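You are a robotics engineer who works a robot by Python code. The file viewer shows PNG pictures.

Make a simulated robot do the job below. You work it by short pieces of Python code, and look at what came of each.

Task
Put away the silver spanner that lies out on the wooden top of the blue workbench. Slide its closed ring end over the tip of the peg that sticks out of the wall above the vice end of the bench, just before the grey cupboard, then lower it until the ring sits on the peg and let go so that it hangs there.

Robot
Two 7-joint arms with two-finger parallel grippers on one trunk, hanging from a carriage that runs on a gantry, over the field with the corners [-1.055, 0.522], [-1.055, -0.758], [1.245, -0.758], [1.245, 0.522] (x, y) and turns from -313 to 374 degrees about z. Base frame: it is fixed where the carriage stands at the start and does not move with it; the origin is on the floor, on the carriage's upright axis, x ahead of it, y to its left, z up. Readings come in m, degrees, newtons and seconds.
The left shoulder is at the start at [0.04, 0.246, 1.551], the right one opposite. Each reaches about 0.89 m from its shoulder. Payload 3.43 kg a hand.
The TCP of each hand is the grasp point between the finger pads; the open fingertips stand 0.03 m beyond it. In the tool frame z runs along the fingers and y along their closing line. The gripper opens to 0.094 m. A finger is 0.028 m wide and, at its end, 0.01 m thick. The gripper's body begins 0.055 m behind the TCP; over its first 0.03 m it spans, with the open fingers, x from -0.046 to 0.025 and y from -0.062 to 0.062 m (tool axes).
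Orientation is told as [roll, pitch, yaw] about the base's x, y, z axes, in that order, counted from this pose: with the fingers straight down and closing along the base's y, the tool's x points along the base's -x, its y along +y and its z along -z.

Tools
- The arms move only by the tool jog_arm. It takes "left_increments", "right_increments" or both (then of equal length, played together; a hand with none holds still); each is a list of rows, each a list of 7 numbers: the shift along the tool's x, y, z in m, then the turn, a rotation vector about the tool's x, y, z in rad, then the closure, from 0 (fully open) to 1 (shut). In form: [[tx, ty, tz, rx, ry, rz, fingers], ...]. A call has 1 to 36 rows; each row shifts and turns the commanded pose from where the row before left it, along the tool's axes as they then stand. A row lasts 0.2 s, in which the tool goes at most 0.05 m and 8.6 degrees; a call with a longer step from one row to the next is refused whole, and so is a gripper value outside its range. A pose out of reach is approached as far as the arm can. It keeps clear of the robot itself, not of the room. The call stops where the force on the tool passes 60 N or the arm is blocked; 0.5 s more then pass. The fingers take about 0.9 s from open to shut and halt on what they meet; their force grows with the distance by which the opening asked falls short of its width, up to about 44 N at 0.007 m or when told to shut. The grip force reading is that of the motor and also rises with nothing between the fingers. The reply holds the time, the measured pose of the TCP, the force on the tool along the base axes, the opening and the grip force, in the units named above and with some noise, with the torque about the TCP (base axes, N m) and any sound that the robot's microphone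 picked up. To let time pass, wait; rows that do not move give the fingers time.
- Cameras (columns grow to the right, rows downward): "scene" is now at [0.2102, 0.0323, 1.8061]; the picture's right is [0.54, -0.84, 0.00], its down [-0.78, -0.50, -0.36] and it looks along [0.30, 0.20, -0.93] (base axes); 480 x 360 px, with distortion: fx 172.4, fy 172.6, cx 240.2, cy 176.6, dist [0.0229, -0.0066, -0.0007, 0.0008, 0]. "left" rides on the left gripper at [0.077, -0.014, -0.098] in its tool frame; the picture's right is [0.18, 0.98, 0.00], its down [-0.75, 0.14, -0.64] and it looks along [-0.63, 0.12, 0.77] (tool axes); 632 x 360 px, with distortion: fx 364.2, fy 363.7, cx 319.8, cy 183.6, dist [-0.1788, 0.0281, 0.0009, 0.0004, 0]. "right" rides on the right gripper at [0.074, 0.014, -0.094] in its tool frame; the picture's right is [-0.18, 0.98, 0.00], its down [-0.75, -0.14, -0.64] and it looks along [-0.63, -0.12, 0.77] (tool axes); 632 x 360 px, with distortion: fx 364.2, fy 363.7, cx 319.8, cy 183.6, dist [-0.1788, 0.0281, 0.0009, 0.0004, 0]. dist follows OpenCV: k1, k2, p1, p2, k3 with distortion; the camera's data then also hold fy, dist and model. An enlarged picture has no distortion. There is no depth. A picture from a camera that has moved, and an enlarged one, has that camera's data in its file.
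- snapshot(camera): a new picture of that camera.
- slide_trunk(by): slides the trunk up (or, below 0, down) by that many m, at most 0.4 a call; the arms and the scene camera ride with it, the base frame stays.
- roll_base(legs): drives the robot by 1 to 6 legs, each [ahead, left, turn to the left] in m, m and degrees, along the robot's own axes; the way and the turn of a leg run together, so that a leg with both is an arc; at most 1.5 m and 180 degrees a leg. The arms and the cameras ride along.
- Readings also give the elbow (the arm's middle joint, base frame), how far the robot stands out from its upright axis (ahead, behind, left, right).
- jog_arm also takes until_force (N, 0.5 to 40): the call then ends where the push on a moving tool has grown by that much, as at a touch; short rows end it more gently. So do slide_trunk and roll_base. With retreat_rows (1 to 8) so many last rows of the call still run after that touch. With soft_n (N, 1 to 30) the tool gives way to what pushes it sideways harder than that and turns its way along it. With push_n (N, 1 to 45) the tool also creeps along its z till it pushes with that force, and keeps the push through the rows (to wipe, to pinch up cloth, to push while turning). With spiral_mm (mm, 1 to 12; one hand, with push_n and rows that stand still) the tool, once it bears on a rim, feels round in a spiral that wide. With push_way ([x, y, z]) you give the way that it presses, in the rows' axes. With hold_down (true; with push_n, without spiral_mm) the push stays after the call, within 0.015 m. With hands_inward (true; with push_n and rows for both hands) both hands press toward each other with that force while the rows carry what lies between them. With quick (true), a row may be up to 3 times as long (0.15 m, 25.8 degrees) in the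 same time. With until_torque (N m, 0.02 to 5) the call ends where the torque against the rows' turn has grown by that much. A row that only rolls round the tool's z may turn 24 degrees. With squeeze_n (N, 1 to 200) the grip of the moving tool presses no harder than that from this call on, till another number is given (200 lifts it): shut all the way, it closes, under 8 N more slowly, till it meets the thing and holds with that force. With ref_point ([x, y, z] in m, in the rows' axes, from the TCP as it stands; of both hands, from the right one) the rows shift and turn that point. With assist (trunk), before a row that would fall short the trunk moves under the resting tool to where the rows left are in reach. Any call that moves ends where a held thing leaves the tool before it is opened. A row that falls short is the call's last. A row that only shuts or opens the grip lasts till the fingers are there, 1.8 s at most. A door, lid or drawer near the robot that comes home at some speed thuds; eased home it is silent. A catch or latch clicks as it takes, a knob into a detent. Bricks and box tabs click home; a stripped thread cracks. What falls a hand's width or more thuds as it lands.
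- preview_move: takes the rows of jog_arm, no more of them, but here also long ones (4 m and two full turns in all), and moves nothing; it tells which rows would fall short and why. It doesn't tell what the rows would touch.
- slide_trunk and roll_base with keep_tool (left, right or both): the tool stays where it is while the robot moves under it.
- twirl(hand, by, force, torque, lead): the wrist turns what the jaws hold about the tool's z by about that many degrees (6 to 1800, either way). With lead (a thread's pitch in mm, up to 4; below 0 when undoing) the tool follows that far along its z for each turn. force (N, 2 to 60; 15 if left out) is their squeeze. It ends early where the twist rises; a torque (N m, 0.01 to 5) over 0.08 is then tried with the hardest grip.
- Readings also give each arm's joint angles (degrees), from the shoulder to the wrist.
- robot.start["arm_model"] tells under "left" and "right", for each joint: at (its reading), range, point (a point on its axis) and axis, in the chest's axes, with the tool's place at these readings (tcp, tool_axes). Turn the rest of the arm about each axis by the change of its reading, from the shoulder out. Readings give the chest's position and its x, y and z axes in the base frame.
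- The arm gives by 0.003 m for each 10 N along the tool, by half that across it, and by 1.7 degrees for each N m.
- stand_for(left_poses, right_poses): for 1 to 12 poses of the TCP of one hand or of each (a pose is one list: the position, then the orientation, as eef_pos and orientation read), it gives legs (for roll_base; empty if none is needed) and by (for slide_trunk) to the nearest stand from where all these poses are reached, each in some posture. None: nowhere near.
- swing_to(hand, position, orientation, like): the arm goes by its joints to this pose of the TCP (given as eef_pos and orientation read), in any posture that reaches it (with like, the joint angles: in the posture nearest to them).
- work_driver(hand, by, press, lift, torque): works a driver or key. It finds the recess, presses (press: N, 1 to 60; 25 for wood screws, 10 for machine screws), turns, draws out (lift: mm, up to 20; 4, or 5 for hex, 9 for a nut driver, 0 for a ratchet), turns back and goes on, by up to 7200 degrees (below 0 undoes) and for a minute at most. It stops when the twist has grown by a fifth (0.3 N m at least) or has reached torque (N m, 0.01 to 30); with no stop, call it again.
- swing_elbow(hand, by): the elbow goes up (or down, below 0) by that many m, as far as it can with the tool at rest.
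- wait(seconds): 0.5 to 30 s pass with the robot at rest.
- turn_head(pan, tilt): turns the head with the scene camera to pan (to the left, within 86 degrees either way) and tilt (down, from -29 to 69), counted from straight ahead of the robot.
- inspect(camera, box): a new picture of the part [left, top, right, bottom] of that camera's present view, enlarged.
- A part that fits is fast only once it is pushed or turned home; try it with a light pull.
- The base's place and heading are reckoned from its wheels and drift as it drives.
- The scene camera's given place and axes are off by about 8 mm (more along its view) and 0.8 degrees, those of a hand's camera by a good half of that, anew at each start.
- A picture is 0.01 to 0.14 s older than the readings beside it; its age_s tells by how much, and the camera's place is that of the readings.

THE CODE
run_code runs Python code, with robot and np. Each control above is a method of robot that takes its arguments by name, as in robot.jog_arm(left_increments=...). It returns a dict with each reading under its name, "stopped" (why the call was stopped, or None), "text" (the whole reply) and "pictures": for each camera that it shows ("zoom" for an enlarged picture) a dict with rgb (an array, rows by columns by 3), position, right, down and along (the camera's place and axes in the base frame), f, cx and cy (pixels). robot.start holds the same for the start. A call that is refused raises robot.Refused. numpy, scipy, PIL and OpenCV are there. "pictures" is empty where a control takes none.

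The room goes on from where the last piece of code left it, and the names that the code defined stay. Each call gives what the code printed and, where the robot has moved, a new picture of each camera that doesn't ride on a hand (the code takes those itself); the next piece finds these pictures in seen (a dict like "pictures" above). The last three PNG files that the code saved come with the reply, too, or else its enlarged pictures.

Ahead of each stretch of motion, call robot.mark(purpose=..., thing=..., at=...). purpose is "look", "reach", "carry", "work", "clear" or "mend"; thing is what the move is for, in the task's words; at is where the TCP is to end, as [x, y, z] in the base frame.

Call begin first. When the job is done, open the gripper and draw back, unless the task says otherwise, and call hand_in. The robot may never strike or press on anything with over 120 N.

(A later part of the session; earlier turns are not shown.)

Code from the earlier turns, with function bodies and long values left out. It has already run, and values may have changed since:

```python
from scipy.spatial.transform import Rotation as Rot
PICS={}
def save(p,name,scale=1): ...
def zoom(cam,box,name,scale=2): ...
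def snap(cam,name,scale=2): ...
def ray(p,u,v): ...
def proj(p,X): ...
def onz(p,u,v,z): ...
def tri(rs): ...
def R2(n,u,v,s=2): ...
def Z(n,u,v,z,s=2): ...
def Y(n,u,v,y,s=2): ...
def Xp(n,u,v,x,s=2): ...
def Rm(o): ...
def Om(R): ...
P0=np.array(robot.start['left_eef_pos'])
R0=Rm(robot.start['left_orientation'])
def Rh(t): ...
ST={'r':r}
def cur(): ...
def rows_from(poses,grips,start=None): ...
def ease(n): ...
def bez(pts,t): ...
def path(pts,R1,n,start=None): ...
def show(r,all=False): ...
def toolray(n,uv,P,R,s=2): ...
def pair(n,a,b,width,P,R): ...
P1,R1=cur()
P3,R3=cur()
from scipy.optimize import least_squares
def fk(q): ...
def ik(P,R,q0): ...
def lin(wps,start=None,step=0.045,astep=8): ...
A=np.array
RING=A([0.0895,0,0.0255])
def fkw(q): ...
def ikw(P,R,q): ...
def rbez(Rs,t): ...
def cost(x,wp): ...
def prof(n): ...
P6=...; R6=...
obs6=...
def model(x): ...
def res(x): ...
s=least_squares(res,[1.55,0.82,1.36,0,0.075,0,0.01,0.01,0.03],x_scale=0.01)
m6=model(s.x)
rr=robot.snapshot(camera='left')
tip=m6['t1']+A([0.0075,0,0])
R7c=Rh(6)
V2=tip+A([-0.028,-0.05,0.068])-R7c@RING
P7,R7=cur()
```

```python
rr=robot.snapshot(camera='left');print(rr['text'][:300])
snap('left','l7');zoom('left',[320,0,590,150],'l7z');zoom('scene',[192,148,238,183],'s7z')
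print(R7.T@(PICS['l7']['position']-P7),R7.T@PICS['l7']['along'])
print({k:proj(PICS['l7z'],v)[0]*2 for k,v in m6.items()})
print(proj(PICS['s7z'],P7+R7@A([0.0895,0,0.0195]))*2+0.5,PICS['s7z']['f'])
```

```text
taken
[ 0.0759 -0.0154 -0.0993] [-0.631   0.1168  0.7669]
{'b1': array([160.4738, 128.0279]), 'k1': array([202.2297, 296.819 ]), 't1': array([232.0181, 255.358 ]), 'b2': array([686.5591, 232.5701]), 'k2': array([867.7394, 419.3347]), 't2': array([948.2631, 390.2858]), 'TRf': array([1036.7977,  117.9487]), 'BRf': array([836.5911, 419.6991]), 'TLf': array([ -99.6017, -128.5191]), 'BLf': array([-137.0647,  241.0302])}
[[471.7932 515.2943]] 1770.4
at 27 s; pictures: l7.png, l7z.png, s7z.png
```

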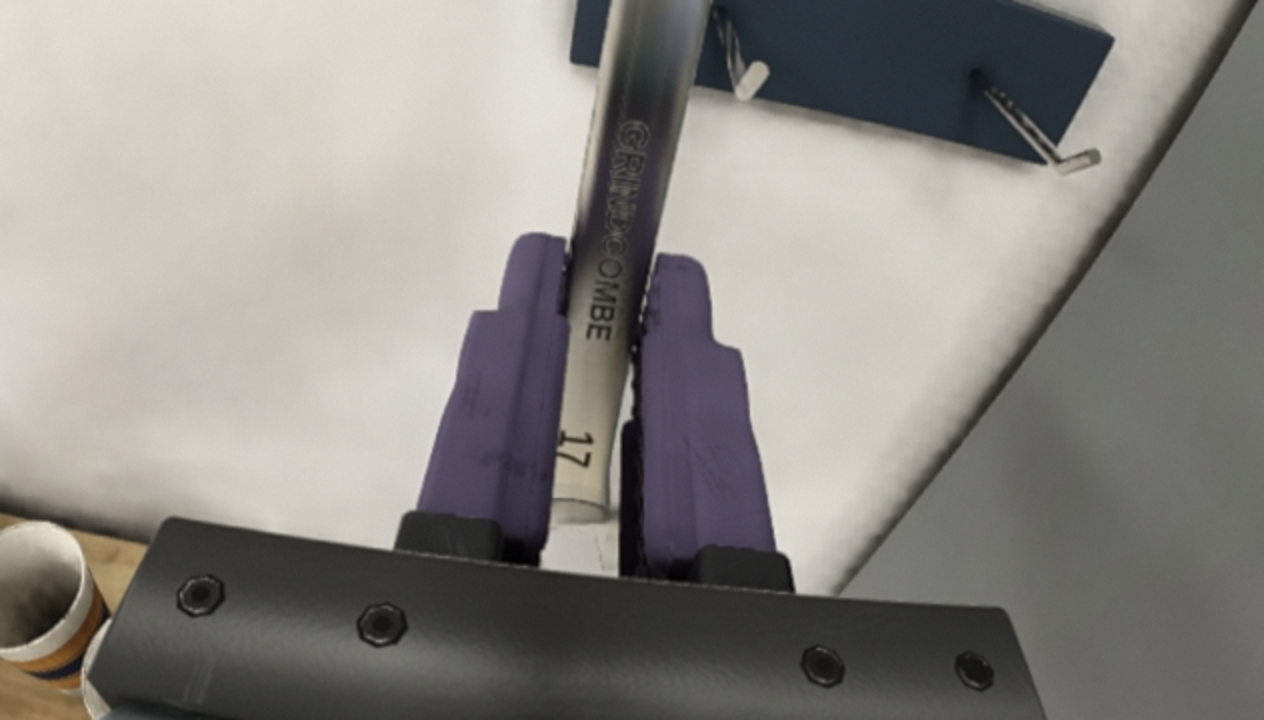

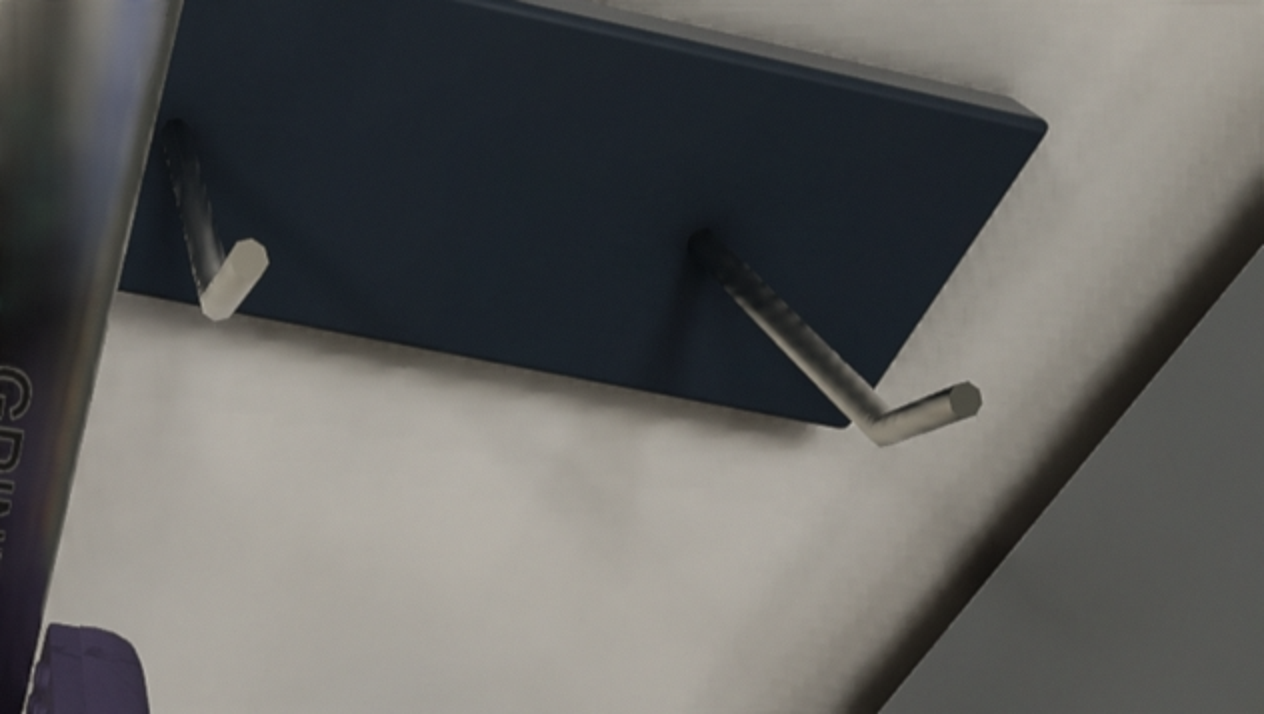

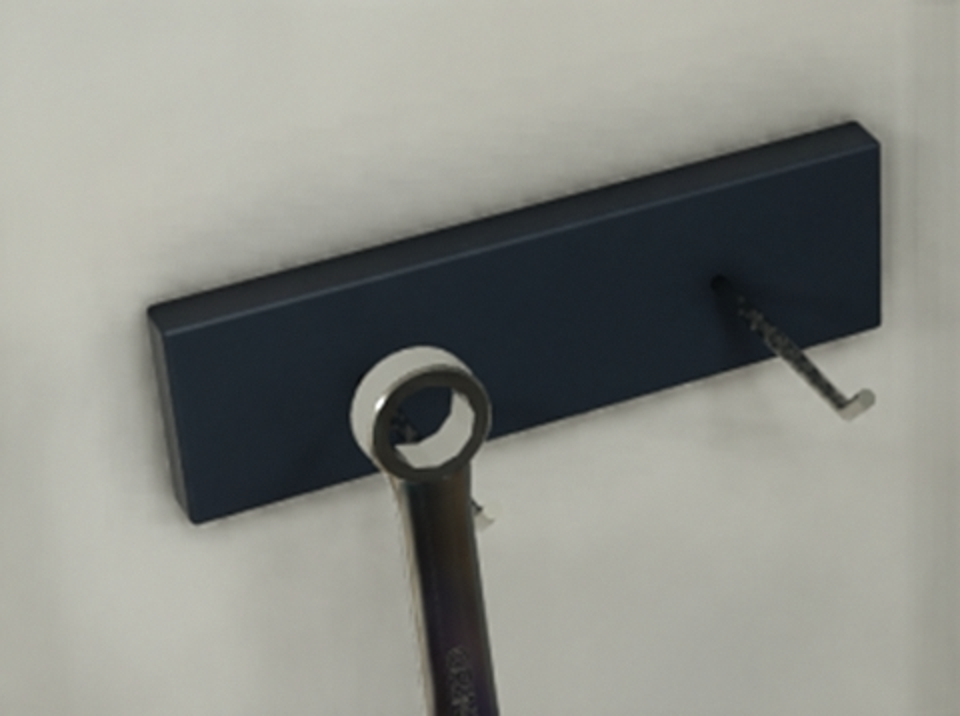

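```python
obs7={'b1':(176,133),'k1':(217,303),'t1':(250,258),'b2':(703,243),'k2':(882,429),'t2':(965,400),'TRf':(1049,126),'BRf':(846,429)}
def res2(x,views):
    m=model(x);out=[]
    for nm,ob in views:
        for k,uv in ob.items(): out+=list(proj(PICS[nm],m[k])[0]*2+0.5-uv)
    out+=list((x[4:9]-[0.075,0.001,0.0105,0.010,0.029])*700)
    return out
s7=least_squares(res2,s.x,args=([('l7z',obs7),('l7',{'BLf':(569,63)})],),x_scale=0.01);print(s7.x,np.round(s7.fun,1));m7=model(s7.x);print(m7['t1'],m7['k1'])
sb=least_squares(res2,np.r_[s.x,0.1],args=([('l7z',obs7),('l6z',obs6)],),x_scale=0.01);print(sb.x,np.round(sb.fun,1));mb=model(sb.x);print(mb['t1'],mb['k1'])
for k in obs7: print(k,tri([R2('l6z',*obs6[k]),R2('l7z',*obs7[k])]))
# ring relative to camera, from the bench pictures
c3=R3.T@(PICS['l3']['position']-P3)
ring_cam=A([0.0895,-0.007,0.0255])-c3;print('ring from camera',ring_cam)
ring7=PICS['l7']['position']+R7@ring_cam;print(ring7,P7+R7@RING,'tip-ring',m7['t1']-ring7)
# head camera cross-check
for nm,Pq,Rq,ringpx,t2px,cam in [('s7z',P7,R7,(432,427),(864,400),'l7'),('s6z2',P6,R6,(331,258),(781,398),'l6')]:
    rg=PICS[cam]['position']+Rq@(ring_cam-[0,0,0.006]);mm=m7 if cam=='l7' else m6
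    print(proj(PICS[nm],rg)[0]*2+.5-ringpx,proj(PICS[nm],mm['t2'])[0]*2+.5-t2px)
```

```text
[1.5374 0.8189 1.3346 0.0011 0.0755 0.0035 0.0109 0.0108 0.0294] [ 0.2  1.6  0.2  0.3 -1.6  1.6 -3.9 -2.5 -0.1 -0.2  0.7 -1.9  1.8  0.6
  1.7 -0.5  3.   1.5  0.4  1.8  0.3  0.5  0.3]
[1.5375 0.7324 1.3488] [1.5375 0.7434 1.3381]
[1.536  0.8176 1.3352 0.0045 0.0751 0.0035 0.011  0.0106 0.0292 0.0995] [-6.1 -1.3 -6.  -3.1 -8.2 -0.9 -9.7 -5.9 -6.  -4.4 -5.7 -5.3 -4.8 -3.3
 -3.8 -3.9  8.4  1.3  6.   4.4 10.1  2.1  4.3 -0.1  6.6  3.8  6.6  5.
  8.2  7.2  4.3  6.5  0.1  1.8  0.3  0.4  0.2]
[1.5364 0.7315 1.3493] [1.5364 0.7425 1.3388]
b1 (array([1.5361, 0.8195, 1.3344]), [0.0013167505859322224, 0.0013167505859327281])
k1 (array([1.5373, 0.7472, 1.3364]), [0.000917604849019038, 0.0009176048490196016])
t1 (array([1.5363, 0.7319, 1.3492]), [0.0012531120319889241, 0.0012531120319887994])
b2 (array([1.6351, 0.8157, 1.3357]), [0.0013473660809135213, 0.0013473660809138696])
k2 (array([1.6346, 0.7413, 1.3396]), [0.0010750039841719058, 0.0010750039841715014])
t2 (array([1.6353, 0.7313, 1.3497]), [0.0010969618849366886, 0.001096961884936448])
TRf (array([1.6847, 0.8189, 1.3645]), [0.0014606243106587615, 0.001460624310658751])
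BRf (array([1.6864, 0.8209, 1.3049]), [0.001322655635728326, 0.0013226556357285207])
ring from camera [0.0132 0.0082 0.122 ]
[1.507  0.6801 1.4168] [1.5142 0.6829 1.417 ] tip-ring [ 0.0305  0.0524 -0.068 ]
[ 13.6924 104.818 ] [ 4.8729 91.9326]
[ -6.2129 111.6603] [-4.1223 92.1761]
at 27 s; pictures: none, as the robot has not moved
```

```python
tip=P7+R7@RING+(m7['t1']-ring7)-A([0.0005,0.0005,0]);print(tip)
def ringpath(pts,R1,n):
    P,R=cur();ps=path(pts,R1,n,start=(P+R@RING,R));return [(q-S@RING,S) for q,S in ps]
pre=tip+0.018*A([0,-np.cos(np.radians(38)),np.sin(np.radians(38))])
ps=ringpath([pre+[0,-0.02,0.02],pre],Rh(30),8)
rows=rows_from(ps,[1]*8)
pv=robot.preview_move(left_increments=rows)['text'];print(pv)
if pv.startswith('every'):
    robot.mark(purpose='carry',thing='the silver spanner',at=[float(v) for v in ps[-1][0]])
    show(robot.jog_arm(left_increments=rows))
    P8,R8=cur();print(P8+R8@RING,pre)
    zoom('scene',[200,157,234,183],'s8z');snap('left','l8')
    print(R8.T@(PICS['l8']['position']-P8))
    print('cam-based tip-ring',m7['t1']-(PICS['l8']['position']+R8@ring_cam))
```

```text
[1.5442 0.7348 1.349 ]
every row is in reach
t: 29.3
left_eef_pos: [1.5454, 0.653, 1.298]
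left_orientation: [0.2, 59.9, -89.6]
left_wrist_force: [-0.1, 0.0, -1.6]
left_wrist_torque: [-0.03, -0.02, -0.05]
left_opening: 0.0172
left_grasp_force: 44.1
left_joint angles: [38.8, -3.9, 38.8, 91.4, 70.7, -20.2, 137.1]
left_elbow: [1.3722, 0.2388, 1.3028]
left joints allow a turn about the tool's z of: [310.0, -90.0]
trunk travel left (down, up): [-0.704, 0.077]
robot x, y, heading: [1.1001, -0.0051, 0.4]
chest position: [1.1035, -0.0081, 1.5502]
[1.545  0.7199 1.3626] [1.5442 0.7206 1.3601]
[ 0.0753 -0.0158 -0.097 ]
cam-based tip-ring [ 0.      0.0134 -0.013 ]
at 29 s; pictures: scene, s8z.png, l8.png
```

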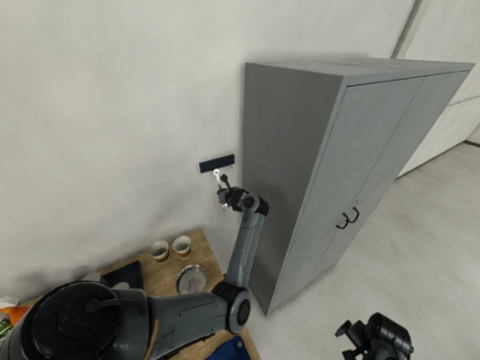

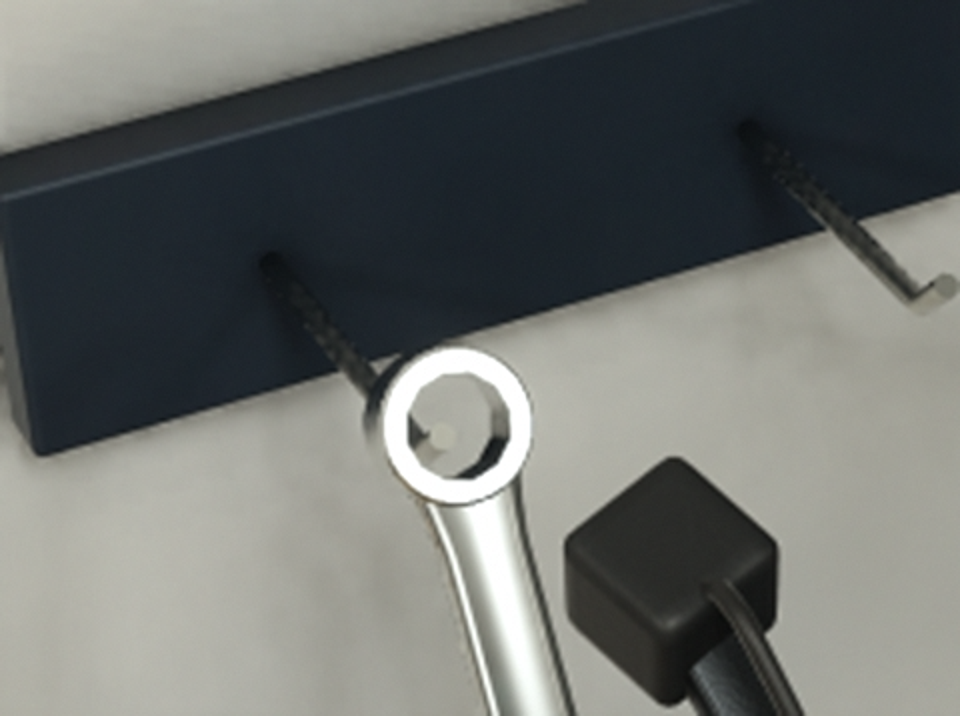

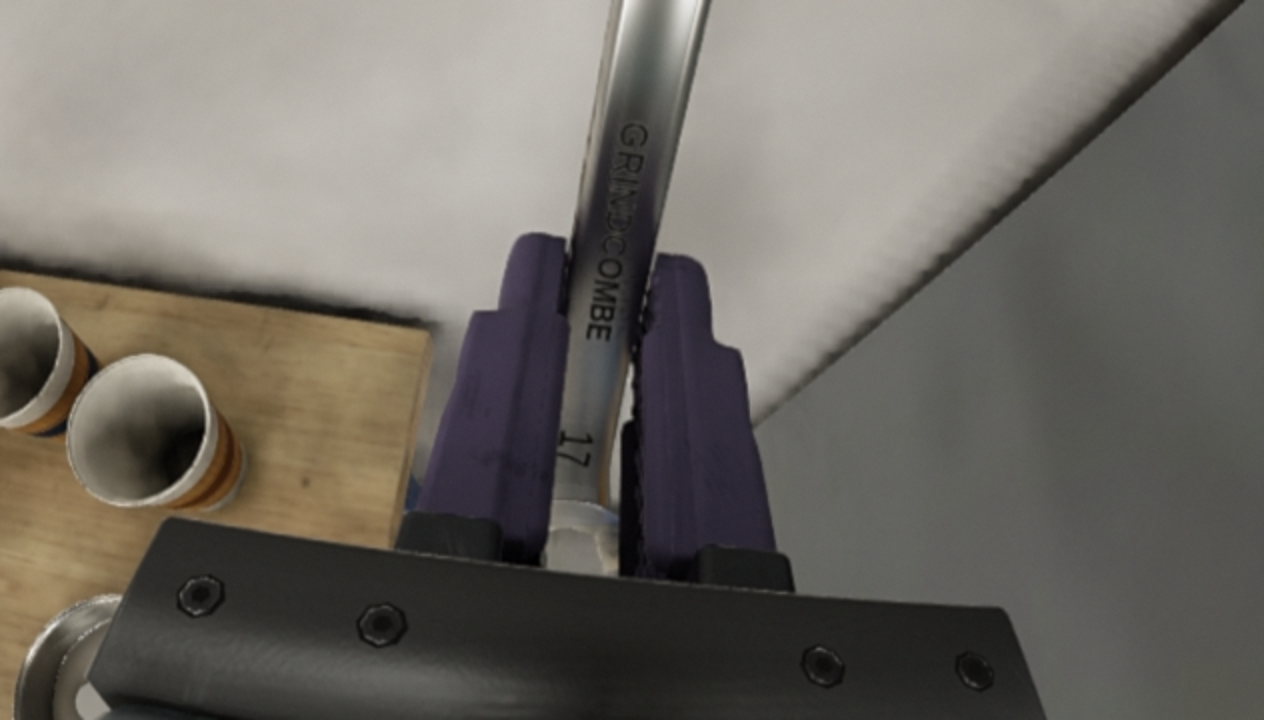

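```python
o,wt=R2('s8z',441,437);o,wr=R2('s8z',458,425)
Tp=o+wt*(0.735-o[1])/wt[1]
for dy in [0.010,0.014,0.018]:
    F=o+wr*(0.735-dy-0.006*R8[1,2]-o[1])/wr[1];print(dy,'tip-ring',Tp-(F+0.006*R8[:,2]))
print(np.linalg.norm(F-o)*np.linalg.norm(R2('s8z',384,427)[1]-R2('s8z',533,423)[1]))
```

```text
0.01 tip-ring [ 0.0021  0.01   -0.0094]
0.014 tip-ring [ 0.0035  0.014  -0.0123]
0.018 tip-ring [ 0.0049  0.018  -0.0152]
0.024946789298714724
at 29 s; pictures: none, as the robot has not moved
```

```python
r0=P8+R8@RING
T=r0+A([0.0033,0.0134,-0.0122]);K=T+A([0,0.011,-0.0107])
wp=[(r0+A([0.0016,0.002,-0.002]),30),(T+A([0,-0.009,0.008]),30),(T+A([0,-0.006,0.0055]),30),(T+A([0,-0.003,0.003]),30),(T,29.5),(T+A([0,0.003,-0.0028]),28.5),(T+A([0,0.006,-0.0054]),26.5),(T+A([0,0.009,-0.0076]),24),(K+A([0,0.0015,0.0014]),21),(K+A([0,0.0055,0.0004]),18),(K+A([0,0.01,-0.0003]),15),(K+A([0,0.015,-0.0007]),12),(K+A([0,0.02,-0.001]),9),(K+A([0,0.025,-0.0012]),6.3),(K+A([0,0.03,-0.0014]),4),(K+A([0,0.035,-0.0016]),2),(K+A([0,0.039,-0.0018]),0.7),(K+A([0,0.042,-0.002]),0)]
ps=[(q-Rh(t)@RING,Rh(t)) for q,t in wp]
rows=rows_from(ps,[1]*len(ps))
pv=robot.preview_move(left_increments=rows)['text'];print(pv)
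if pv.startswith('every'):
    robot.mark(purpose='carry',thing='the silver spanner',at=[float(v) for v in ps[-1][0]])
    r=robot.jog_arm(left_increments=rows,until_force=3.5);show(r);print(r['stopped'])
    P9,R9=cur();print(P9+R9@RING,wp[-1][0],R9)
    zoom('scene',[196,153,236,183],'s9z');snap('left','l9')
```

```text
every row is in reach
t: 34.9
left_eef_pos: [1.5475, 0.7613, 1.2471]
left_orientation: [87.6, 89.9, -2.8]
left_wrist_force: [-1.0, -0.5, -0.9]
left_wrist_torque: [-0.01, -0.02, 0.02]
left_opening: 0.0172
left_grasp_force: 44.1
left_joint angles: [33.1, 5.1, 48.8, 65.8, 41.2, 12.7, 162.8]
left_elbow: [1.3371, 0.294, 1.2831]
left joints allow a turn about the tool's z of: [360.0, -90.0]
trunk travel left (down, up): [-0.704, 0.077]
robot x, y, heading: [1.1001, -0.0051, 0.4]
chest position: [1.1036, -0.008, 1.5509]
None
[1.5475 0.7868 1.3366] [1.5483 0.7863 1.3377] [[-0.0017  1.      0.007 ]
 [ 0.0001 -0.007   1.    ]
 [ 1.      0.0017 -0.0001]]
at 35 s; pictures: scene, s9z.png, l9.png
```

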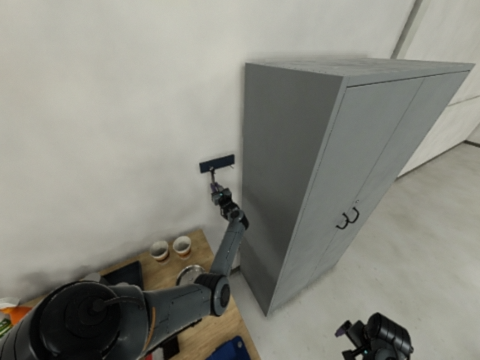

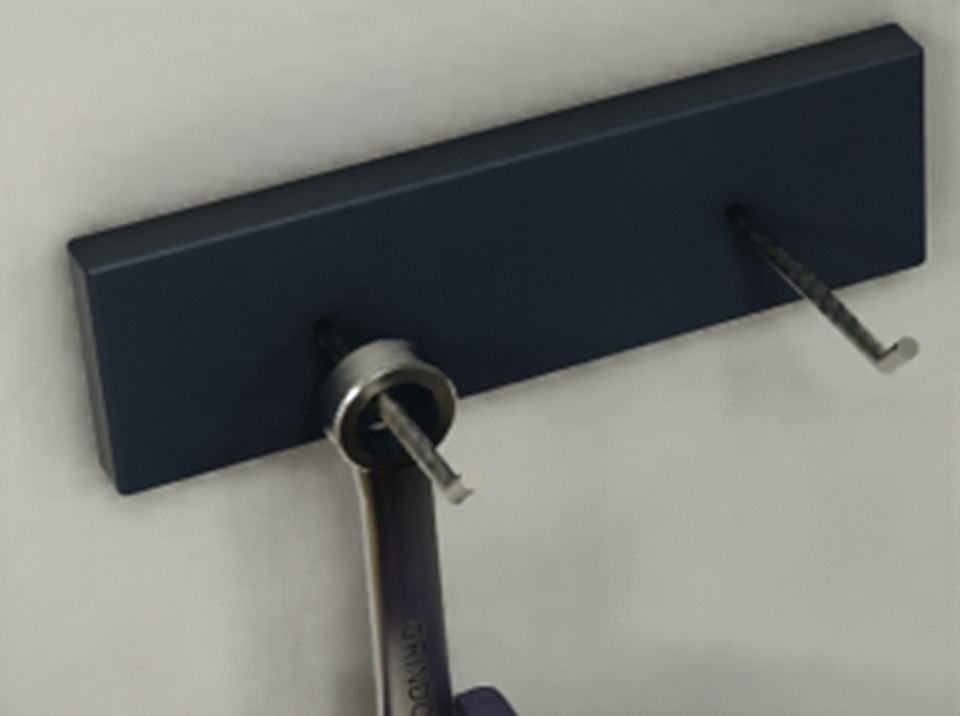

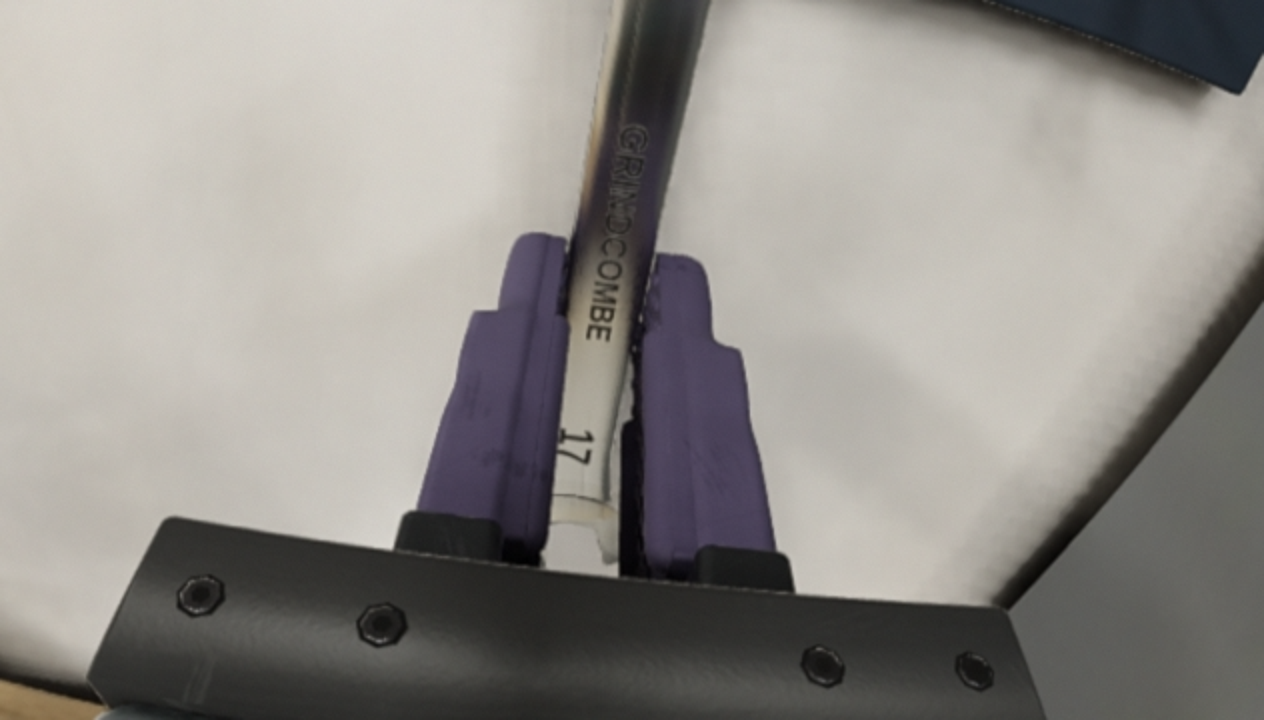

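```python
robot.mark(purpose='carry',thing='the silver spanner',at=[float(P9[0]),float(P9[1]),float(P9[2]-0.0065)])
r=robot.jog_arm(left_increments=[[-0.0012,-0.0002,0,0,0,0,1]]*3+[[-0.0006,0,0,0,0,0,1]]*10,until_force=2.0);show(r);print(r['stopped'])
P10,R10=cur();print(P10-P9)
zoom('scene',[196,153,236,183],'s10z')
```

```text
t: 35.9
left_eef_pos: [1.547, 0.7615, 1.2466]
left_orientation: [89.5, 89.7, -0.8]
left_wrist_force: [-1.0, -1.0, 0.0]
left_wrist_torque: [0.03, -0.15, 0.06]
left_opening: 0.0172
left_grasp_force: 44.3
left_joint angles: [33.1, 5.1, 49.0, 65.8, 41.1, 12.8, 163.0]
left_elbow: [1.3385, 0.2958, 1.283]
left joints allow a turn about the tool's z of: [360.0, -90.0]
trunk travel left (down, up): [-0.704, 0.077]
robot x, y, heading: [1.1001, -0.0051, 0.4]
chest position: [1.101, -0.0074, 1.5523]
stopped in row 3 (left hand): the force on the tool changed by as much as was asked; the commanded pose now lies on the row's line, as far along as the tool got
stopped in row 3 (left hand): the force on the tool changed by as much as was asked; the commanded pose now lies on the row's line, as far along as the tool got
[-0.0005  0.0002 -0.0005]
at 36 s; pictures: scene, s10z.png
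```

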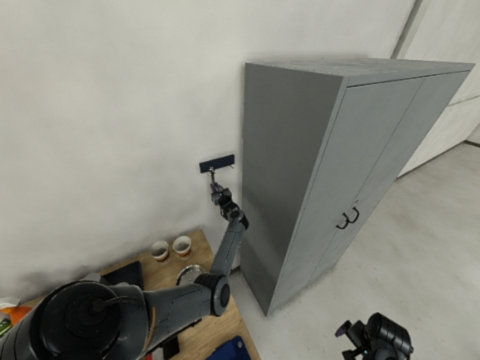

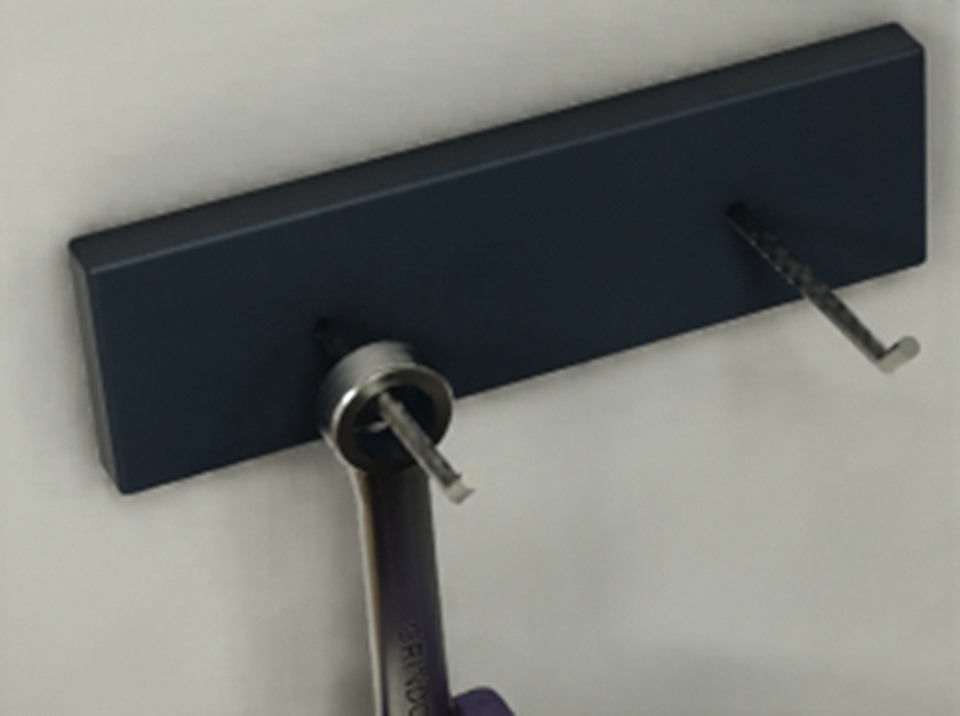

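```python
robot.mark(purpose='carry',thing='the silver spanner',at=[float(P10[0]-0.0027),float(P10[1]),float(P10[2]-0.0009)])
r=robot.jog_arm(left_increments=[[-0.0003,-0.0009,0,0,0,0,1]]*3+[[0,0,0,0,0,0,1]]*3);show(r)
P11,R11=cur();print(P11-P10)
zoom('scene',[196,153,236,183],'s11z')
```

```text
t: 37.2
left_eef_pos: [1.5446, 0.7617, 1.2463]
left_orientation: [13.4, 89.9, -77.0]
left_wrist_force: [-0.9, -0.5, -0.6]
left_mean force: [-0.6, -0.16, -1.25]
left_wrist_torque: [-0.04, 0.03, -0.05]
left_opening: 0.0172
left_grasp_force: 44.2
left_joint angles: [34.1, 3.6, 52.6, 67.0, 37.8, 14.1, 159.8]
left_elbow: [1.3407, 0.2897, 1.2837]
left joints allow a turn about the tool's z of: [360.0, -90.0]
trunk travel left (down, up): [-0.704, 0.077]
robot x, y, heading: [1.1001, -0.0051, 0.4]
chest position: [1.1011, -0.0074, 1.5524]
[-0.0024  0.0002 -0.0003]
at 37 s; pictures: scene, s11z.png
```

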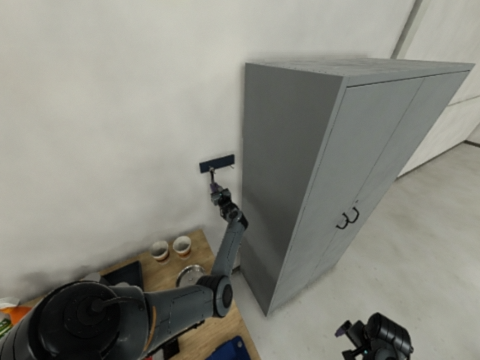

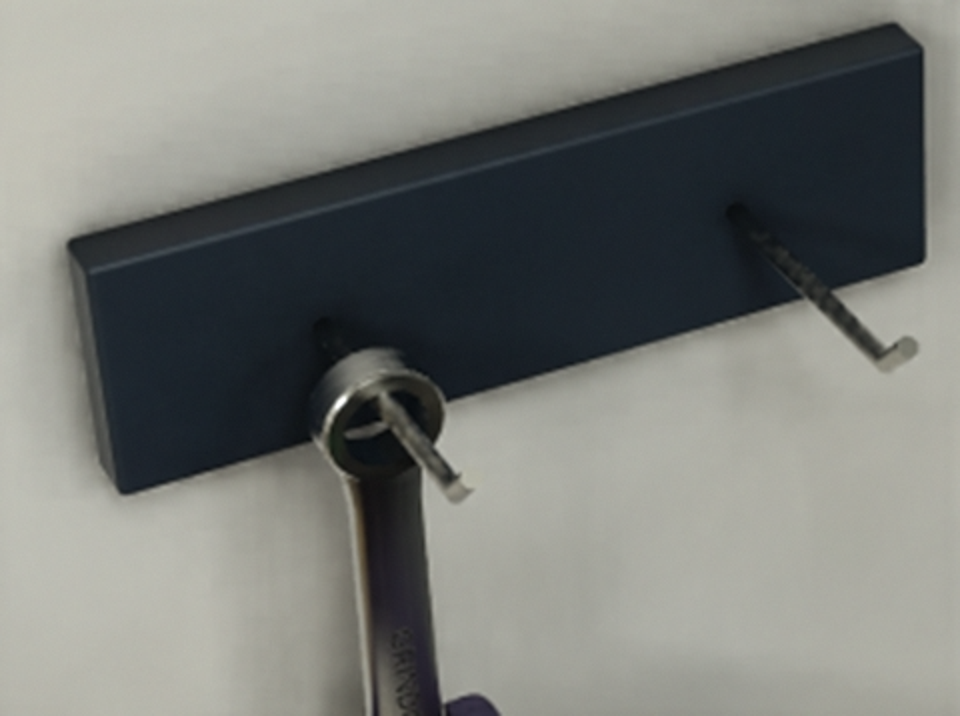

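```python
robot.mark(purpose='carry',thing='the silver spanner',at=[float(P11[0]),float(P11[1]),float(P11[2]-0.0015)])
r=robot.jog_arm(left_increments=[[-0.0005,0,0,0,0,0,1]]*8,until_force=2.0);show(r)
P12,R12=cur();print(P12-P11)
zoom('scene',[196,153,236,183],'s12z')
```

```text
t: 38.3
left_eef_pos: [1.5446, 0.7617, 1.2463]
left_orientation: [62.7, 90.0, -27.7]
left_wrist_force: [0.6, -0.8, -0.1]
left_wrist_torque: [0.03, 0.01, -0.02]
left_opening: 0.0172
left_grasp_force: 44.3
left_joint angles: [35.2, 2.6, 55.1, 67.5, 35.3, 15.3, 157.6]
left_elbow: [1.3496, 0.2826, 1.2887]
left joints allow a turn about the tool's z of: [360.0, -90.0]
trunk travel left (down, up): [-0.705, 0.076]
robot x, y, heading: [1.1001, -0.0051, 0.4]
chest position: [1.1011, -0.0074, 1.5522]
stopped in row 3 (left hand): the force on the tool changed by as much as was asked; the commanded pose now lies on the row's line, as far along as the tool got
[0. 0. 0.]
at 38 s; pictures: scene, s12z.png
```

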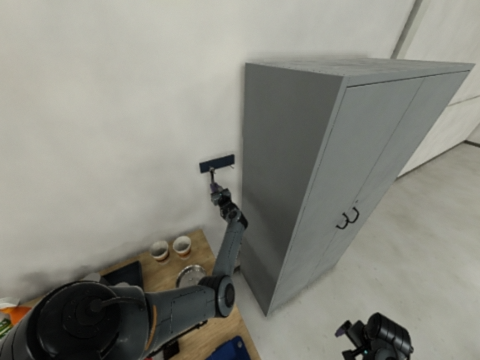

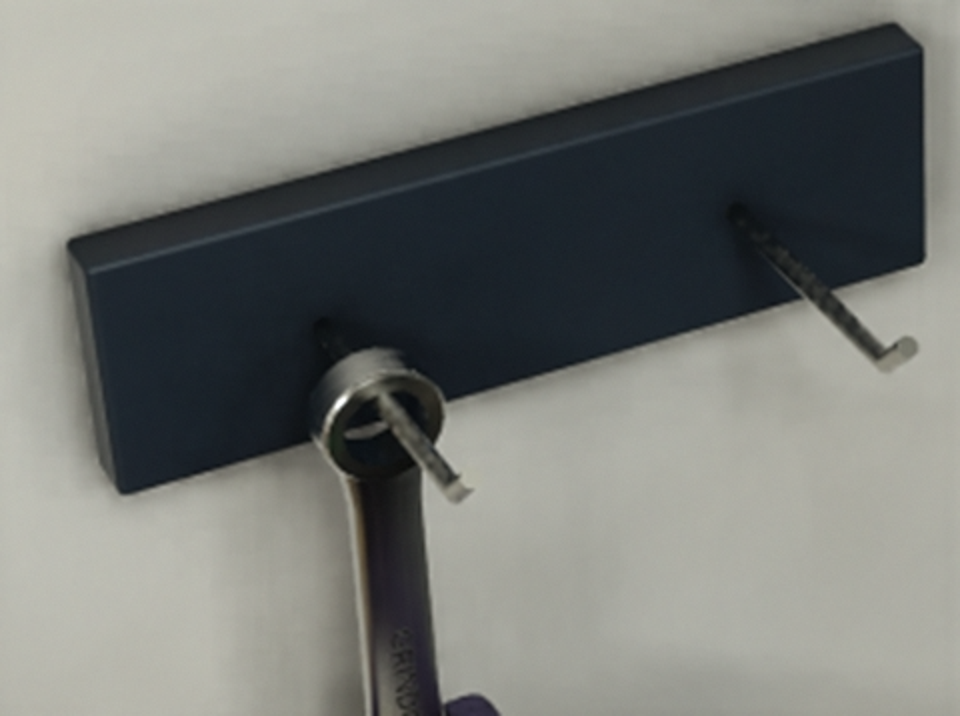

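```python
rows=[[0,0,0,0,0,0,g] for g in (0.82,0.76,0.68,0.58,0.48)]+[[0,0,-d,0,0,0,g] for d,g in zip((0.004,0.012,0.022,0.03,0.03,0.025,0.015,0.007),(0.38,0.28,0.18,0.08,0,0,0,0))]
pv=robot.preview_move(left_increments=rows)['text'];print(pv)
if pv.startswith('every'):
    robot.mark(purpose='clear',thing='the silver spanner',at=[float(v) for v in P12-0.145*R12[:,2]])
    show(robot.jog_arm(left_increments=rows))
    zoom('scene',[175,148,265,216],'s13z');snap('left','l13');zoom('scene',[196,153,236,183],'s13z2')
```

```text
every row is in reach
t: 42.2
left_eef_pos: [1.5438, 0.6157, 1.2446]
left_orientation: [11.6, 89.7, -78.5]
left_wrist_force: [0.0, 0.3, 0.6]
left_wrist_torque: [0.01, -0.01, 0.01]
left_opening: 0.0939
left_grasp_force: 0.0
left_joint angles: [26.0, -14.1, 42.1, 85.8, 48.1, 16.4, 157.1]
left_elbow: [1.306, 0.1809, 1.2607]
left joints allow a turn about the tool's z of: [350.0, -10.0]
trunk travel left (down, up): [-0.705, 0.076]
robot x, y, heading: [1.1001, -0.0051, 0.4]
chest position: [1.101, -0.0074, 1.5521]
at 42 s; pictures: scene, s13z.png, l13.png, s13z2.png
```

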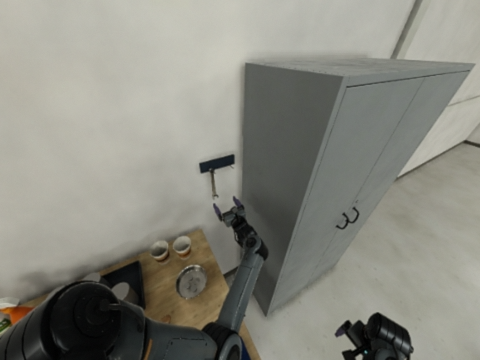

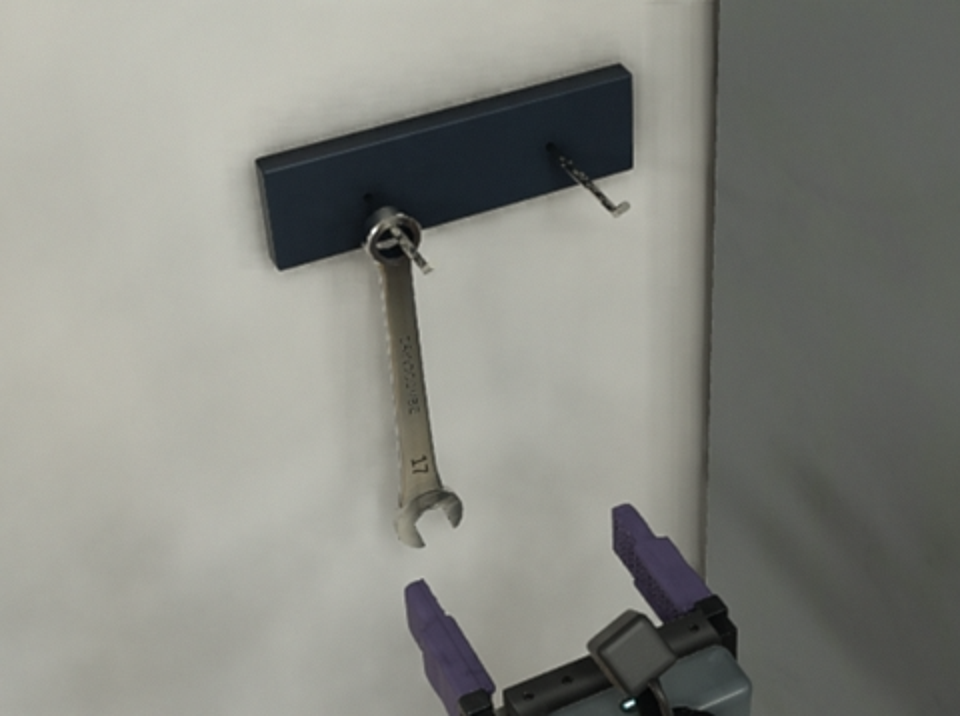

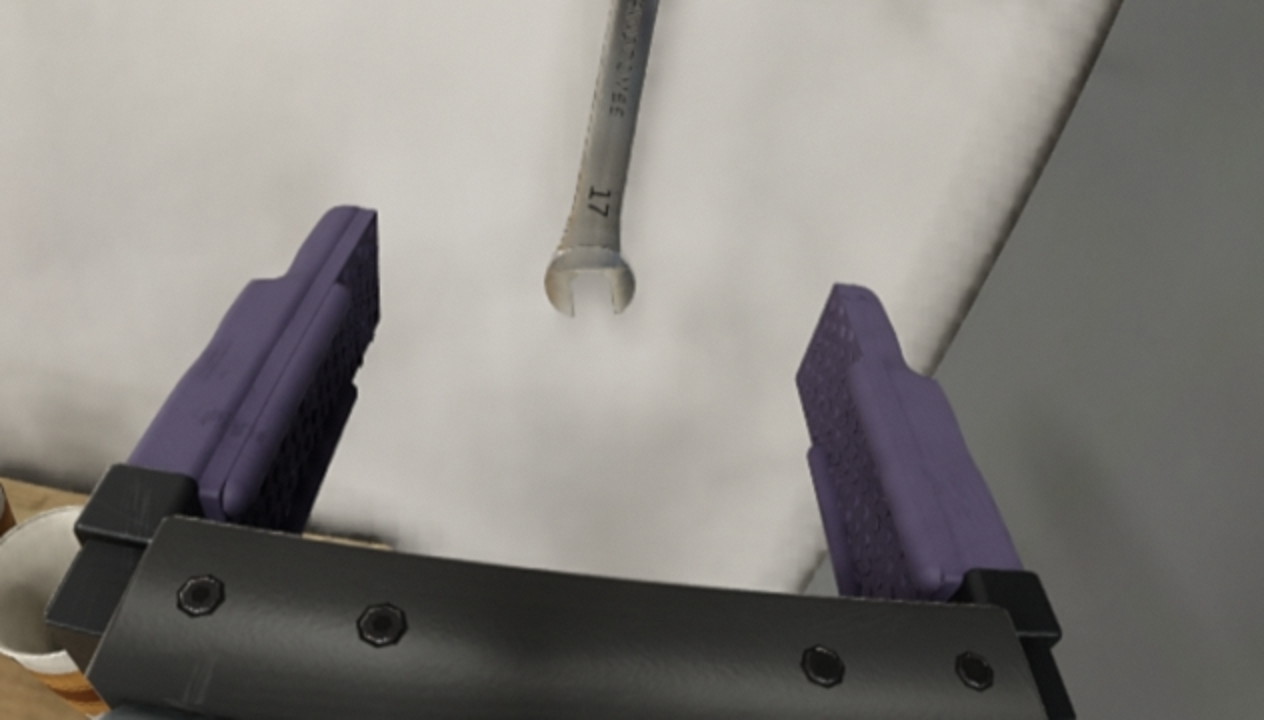

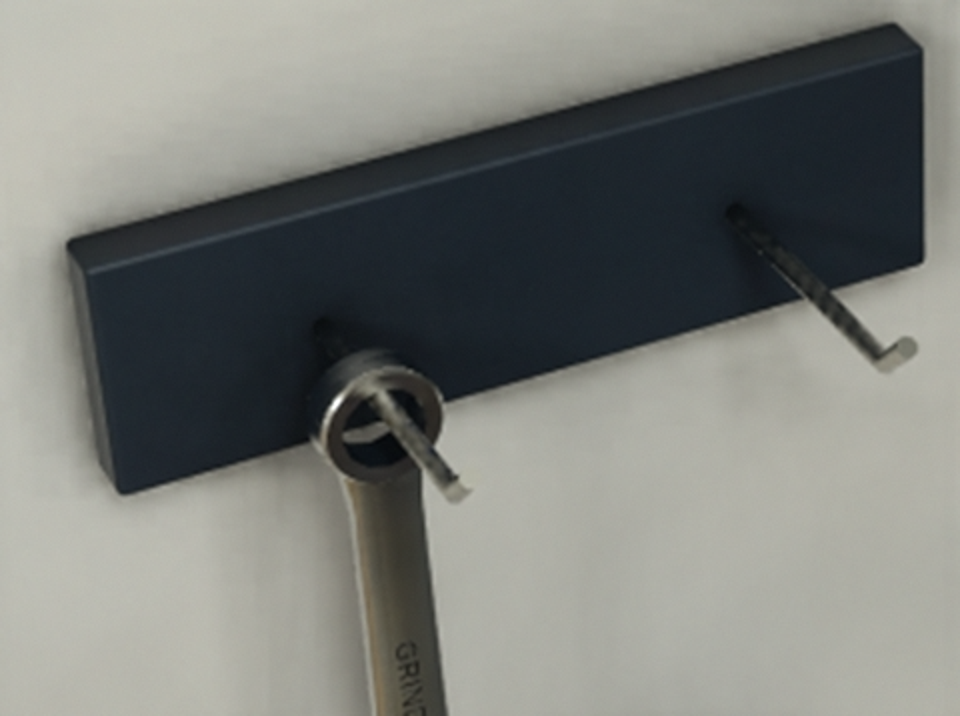

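```python
r=robot.wait(seconds=2);print([l for l in r['text'].split('\n') if 'sound' in l or l.startswith('t:')])
zoom('scene',[175,148,265,216],'s14z');snap('left','l14')
```

```text
['t: 44.2']
at 44 s; pictures: scene, s14z.png, l14.png
```

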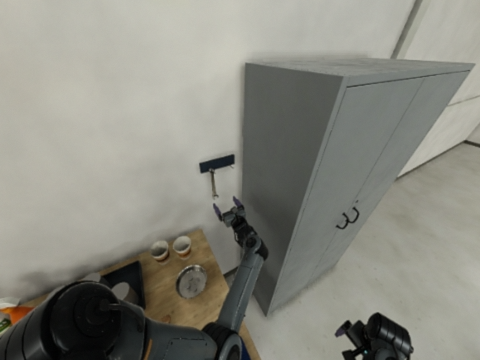

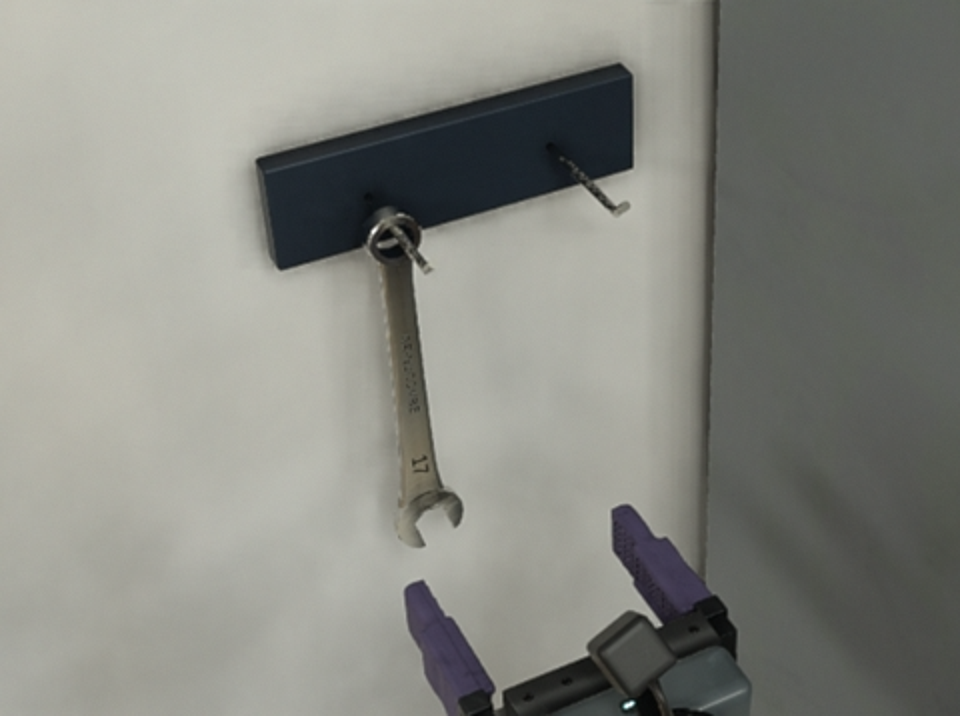

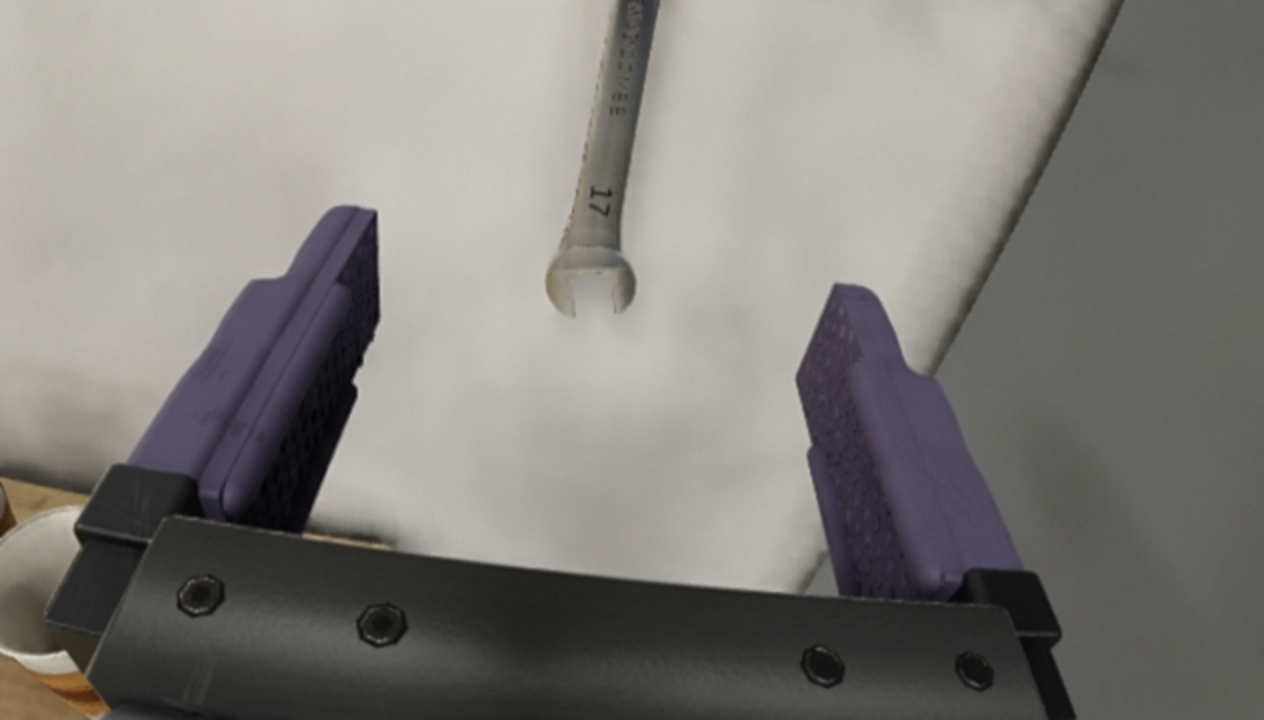

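Request:
hand_in()

```text
Handed in.
```

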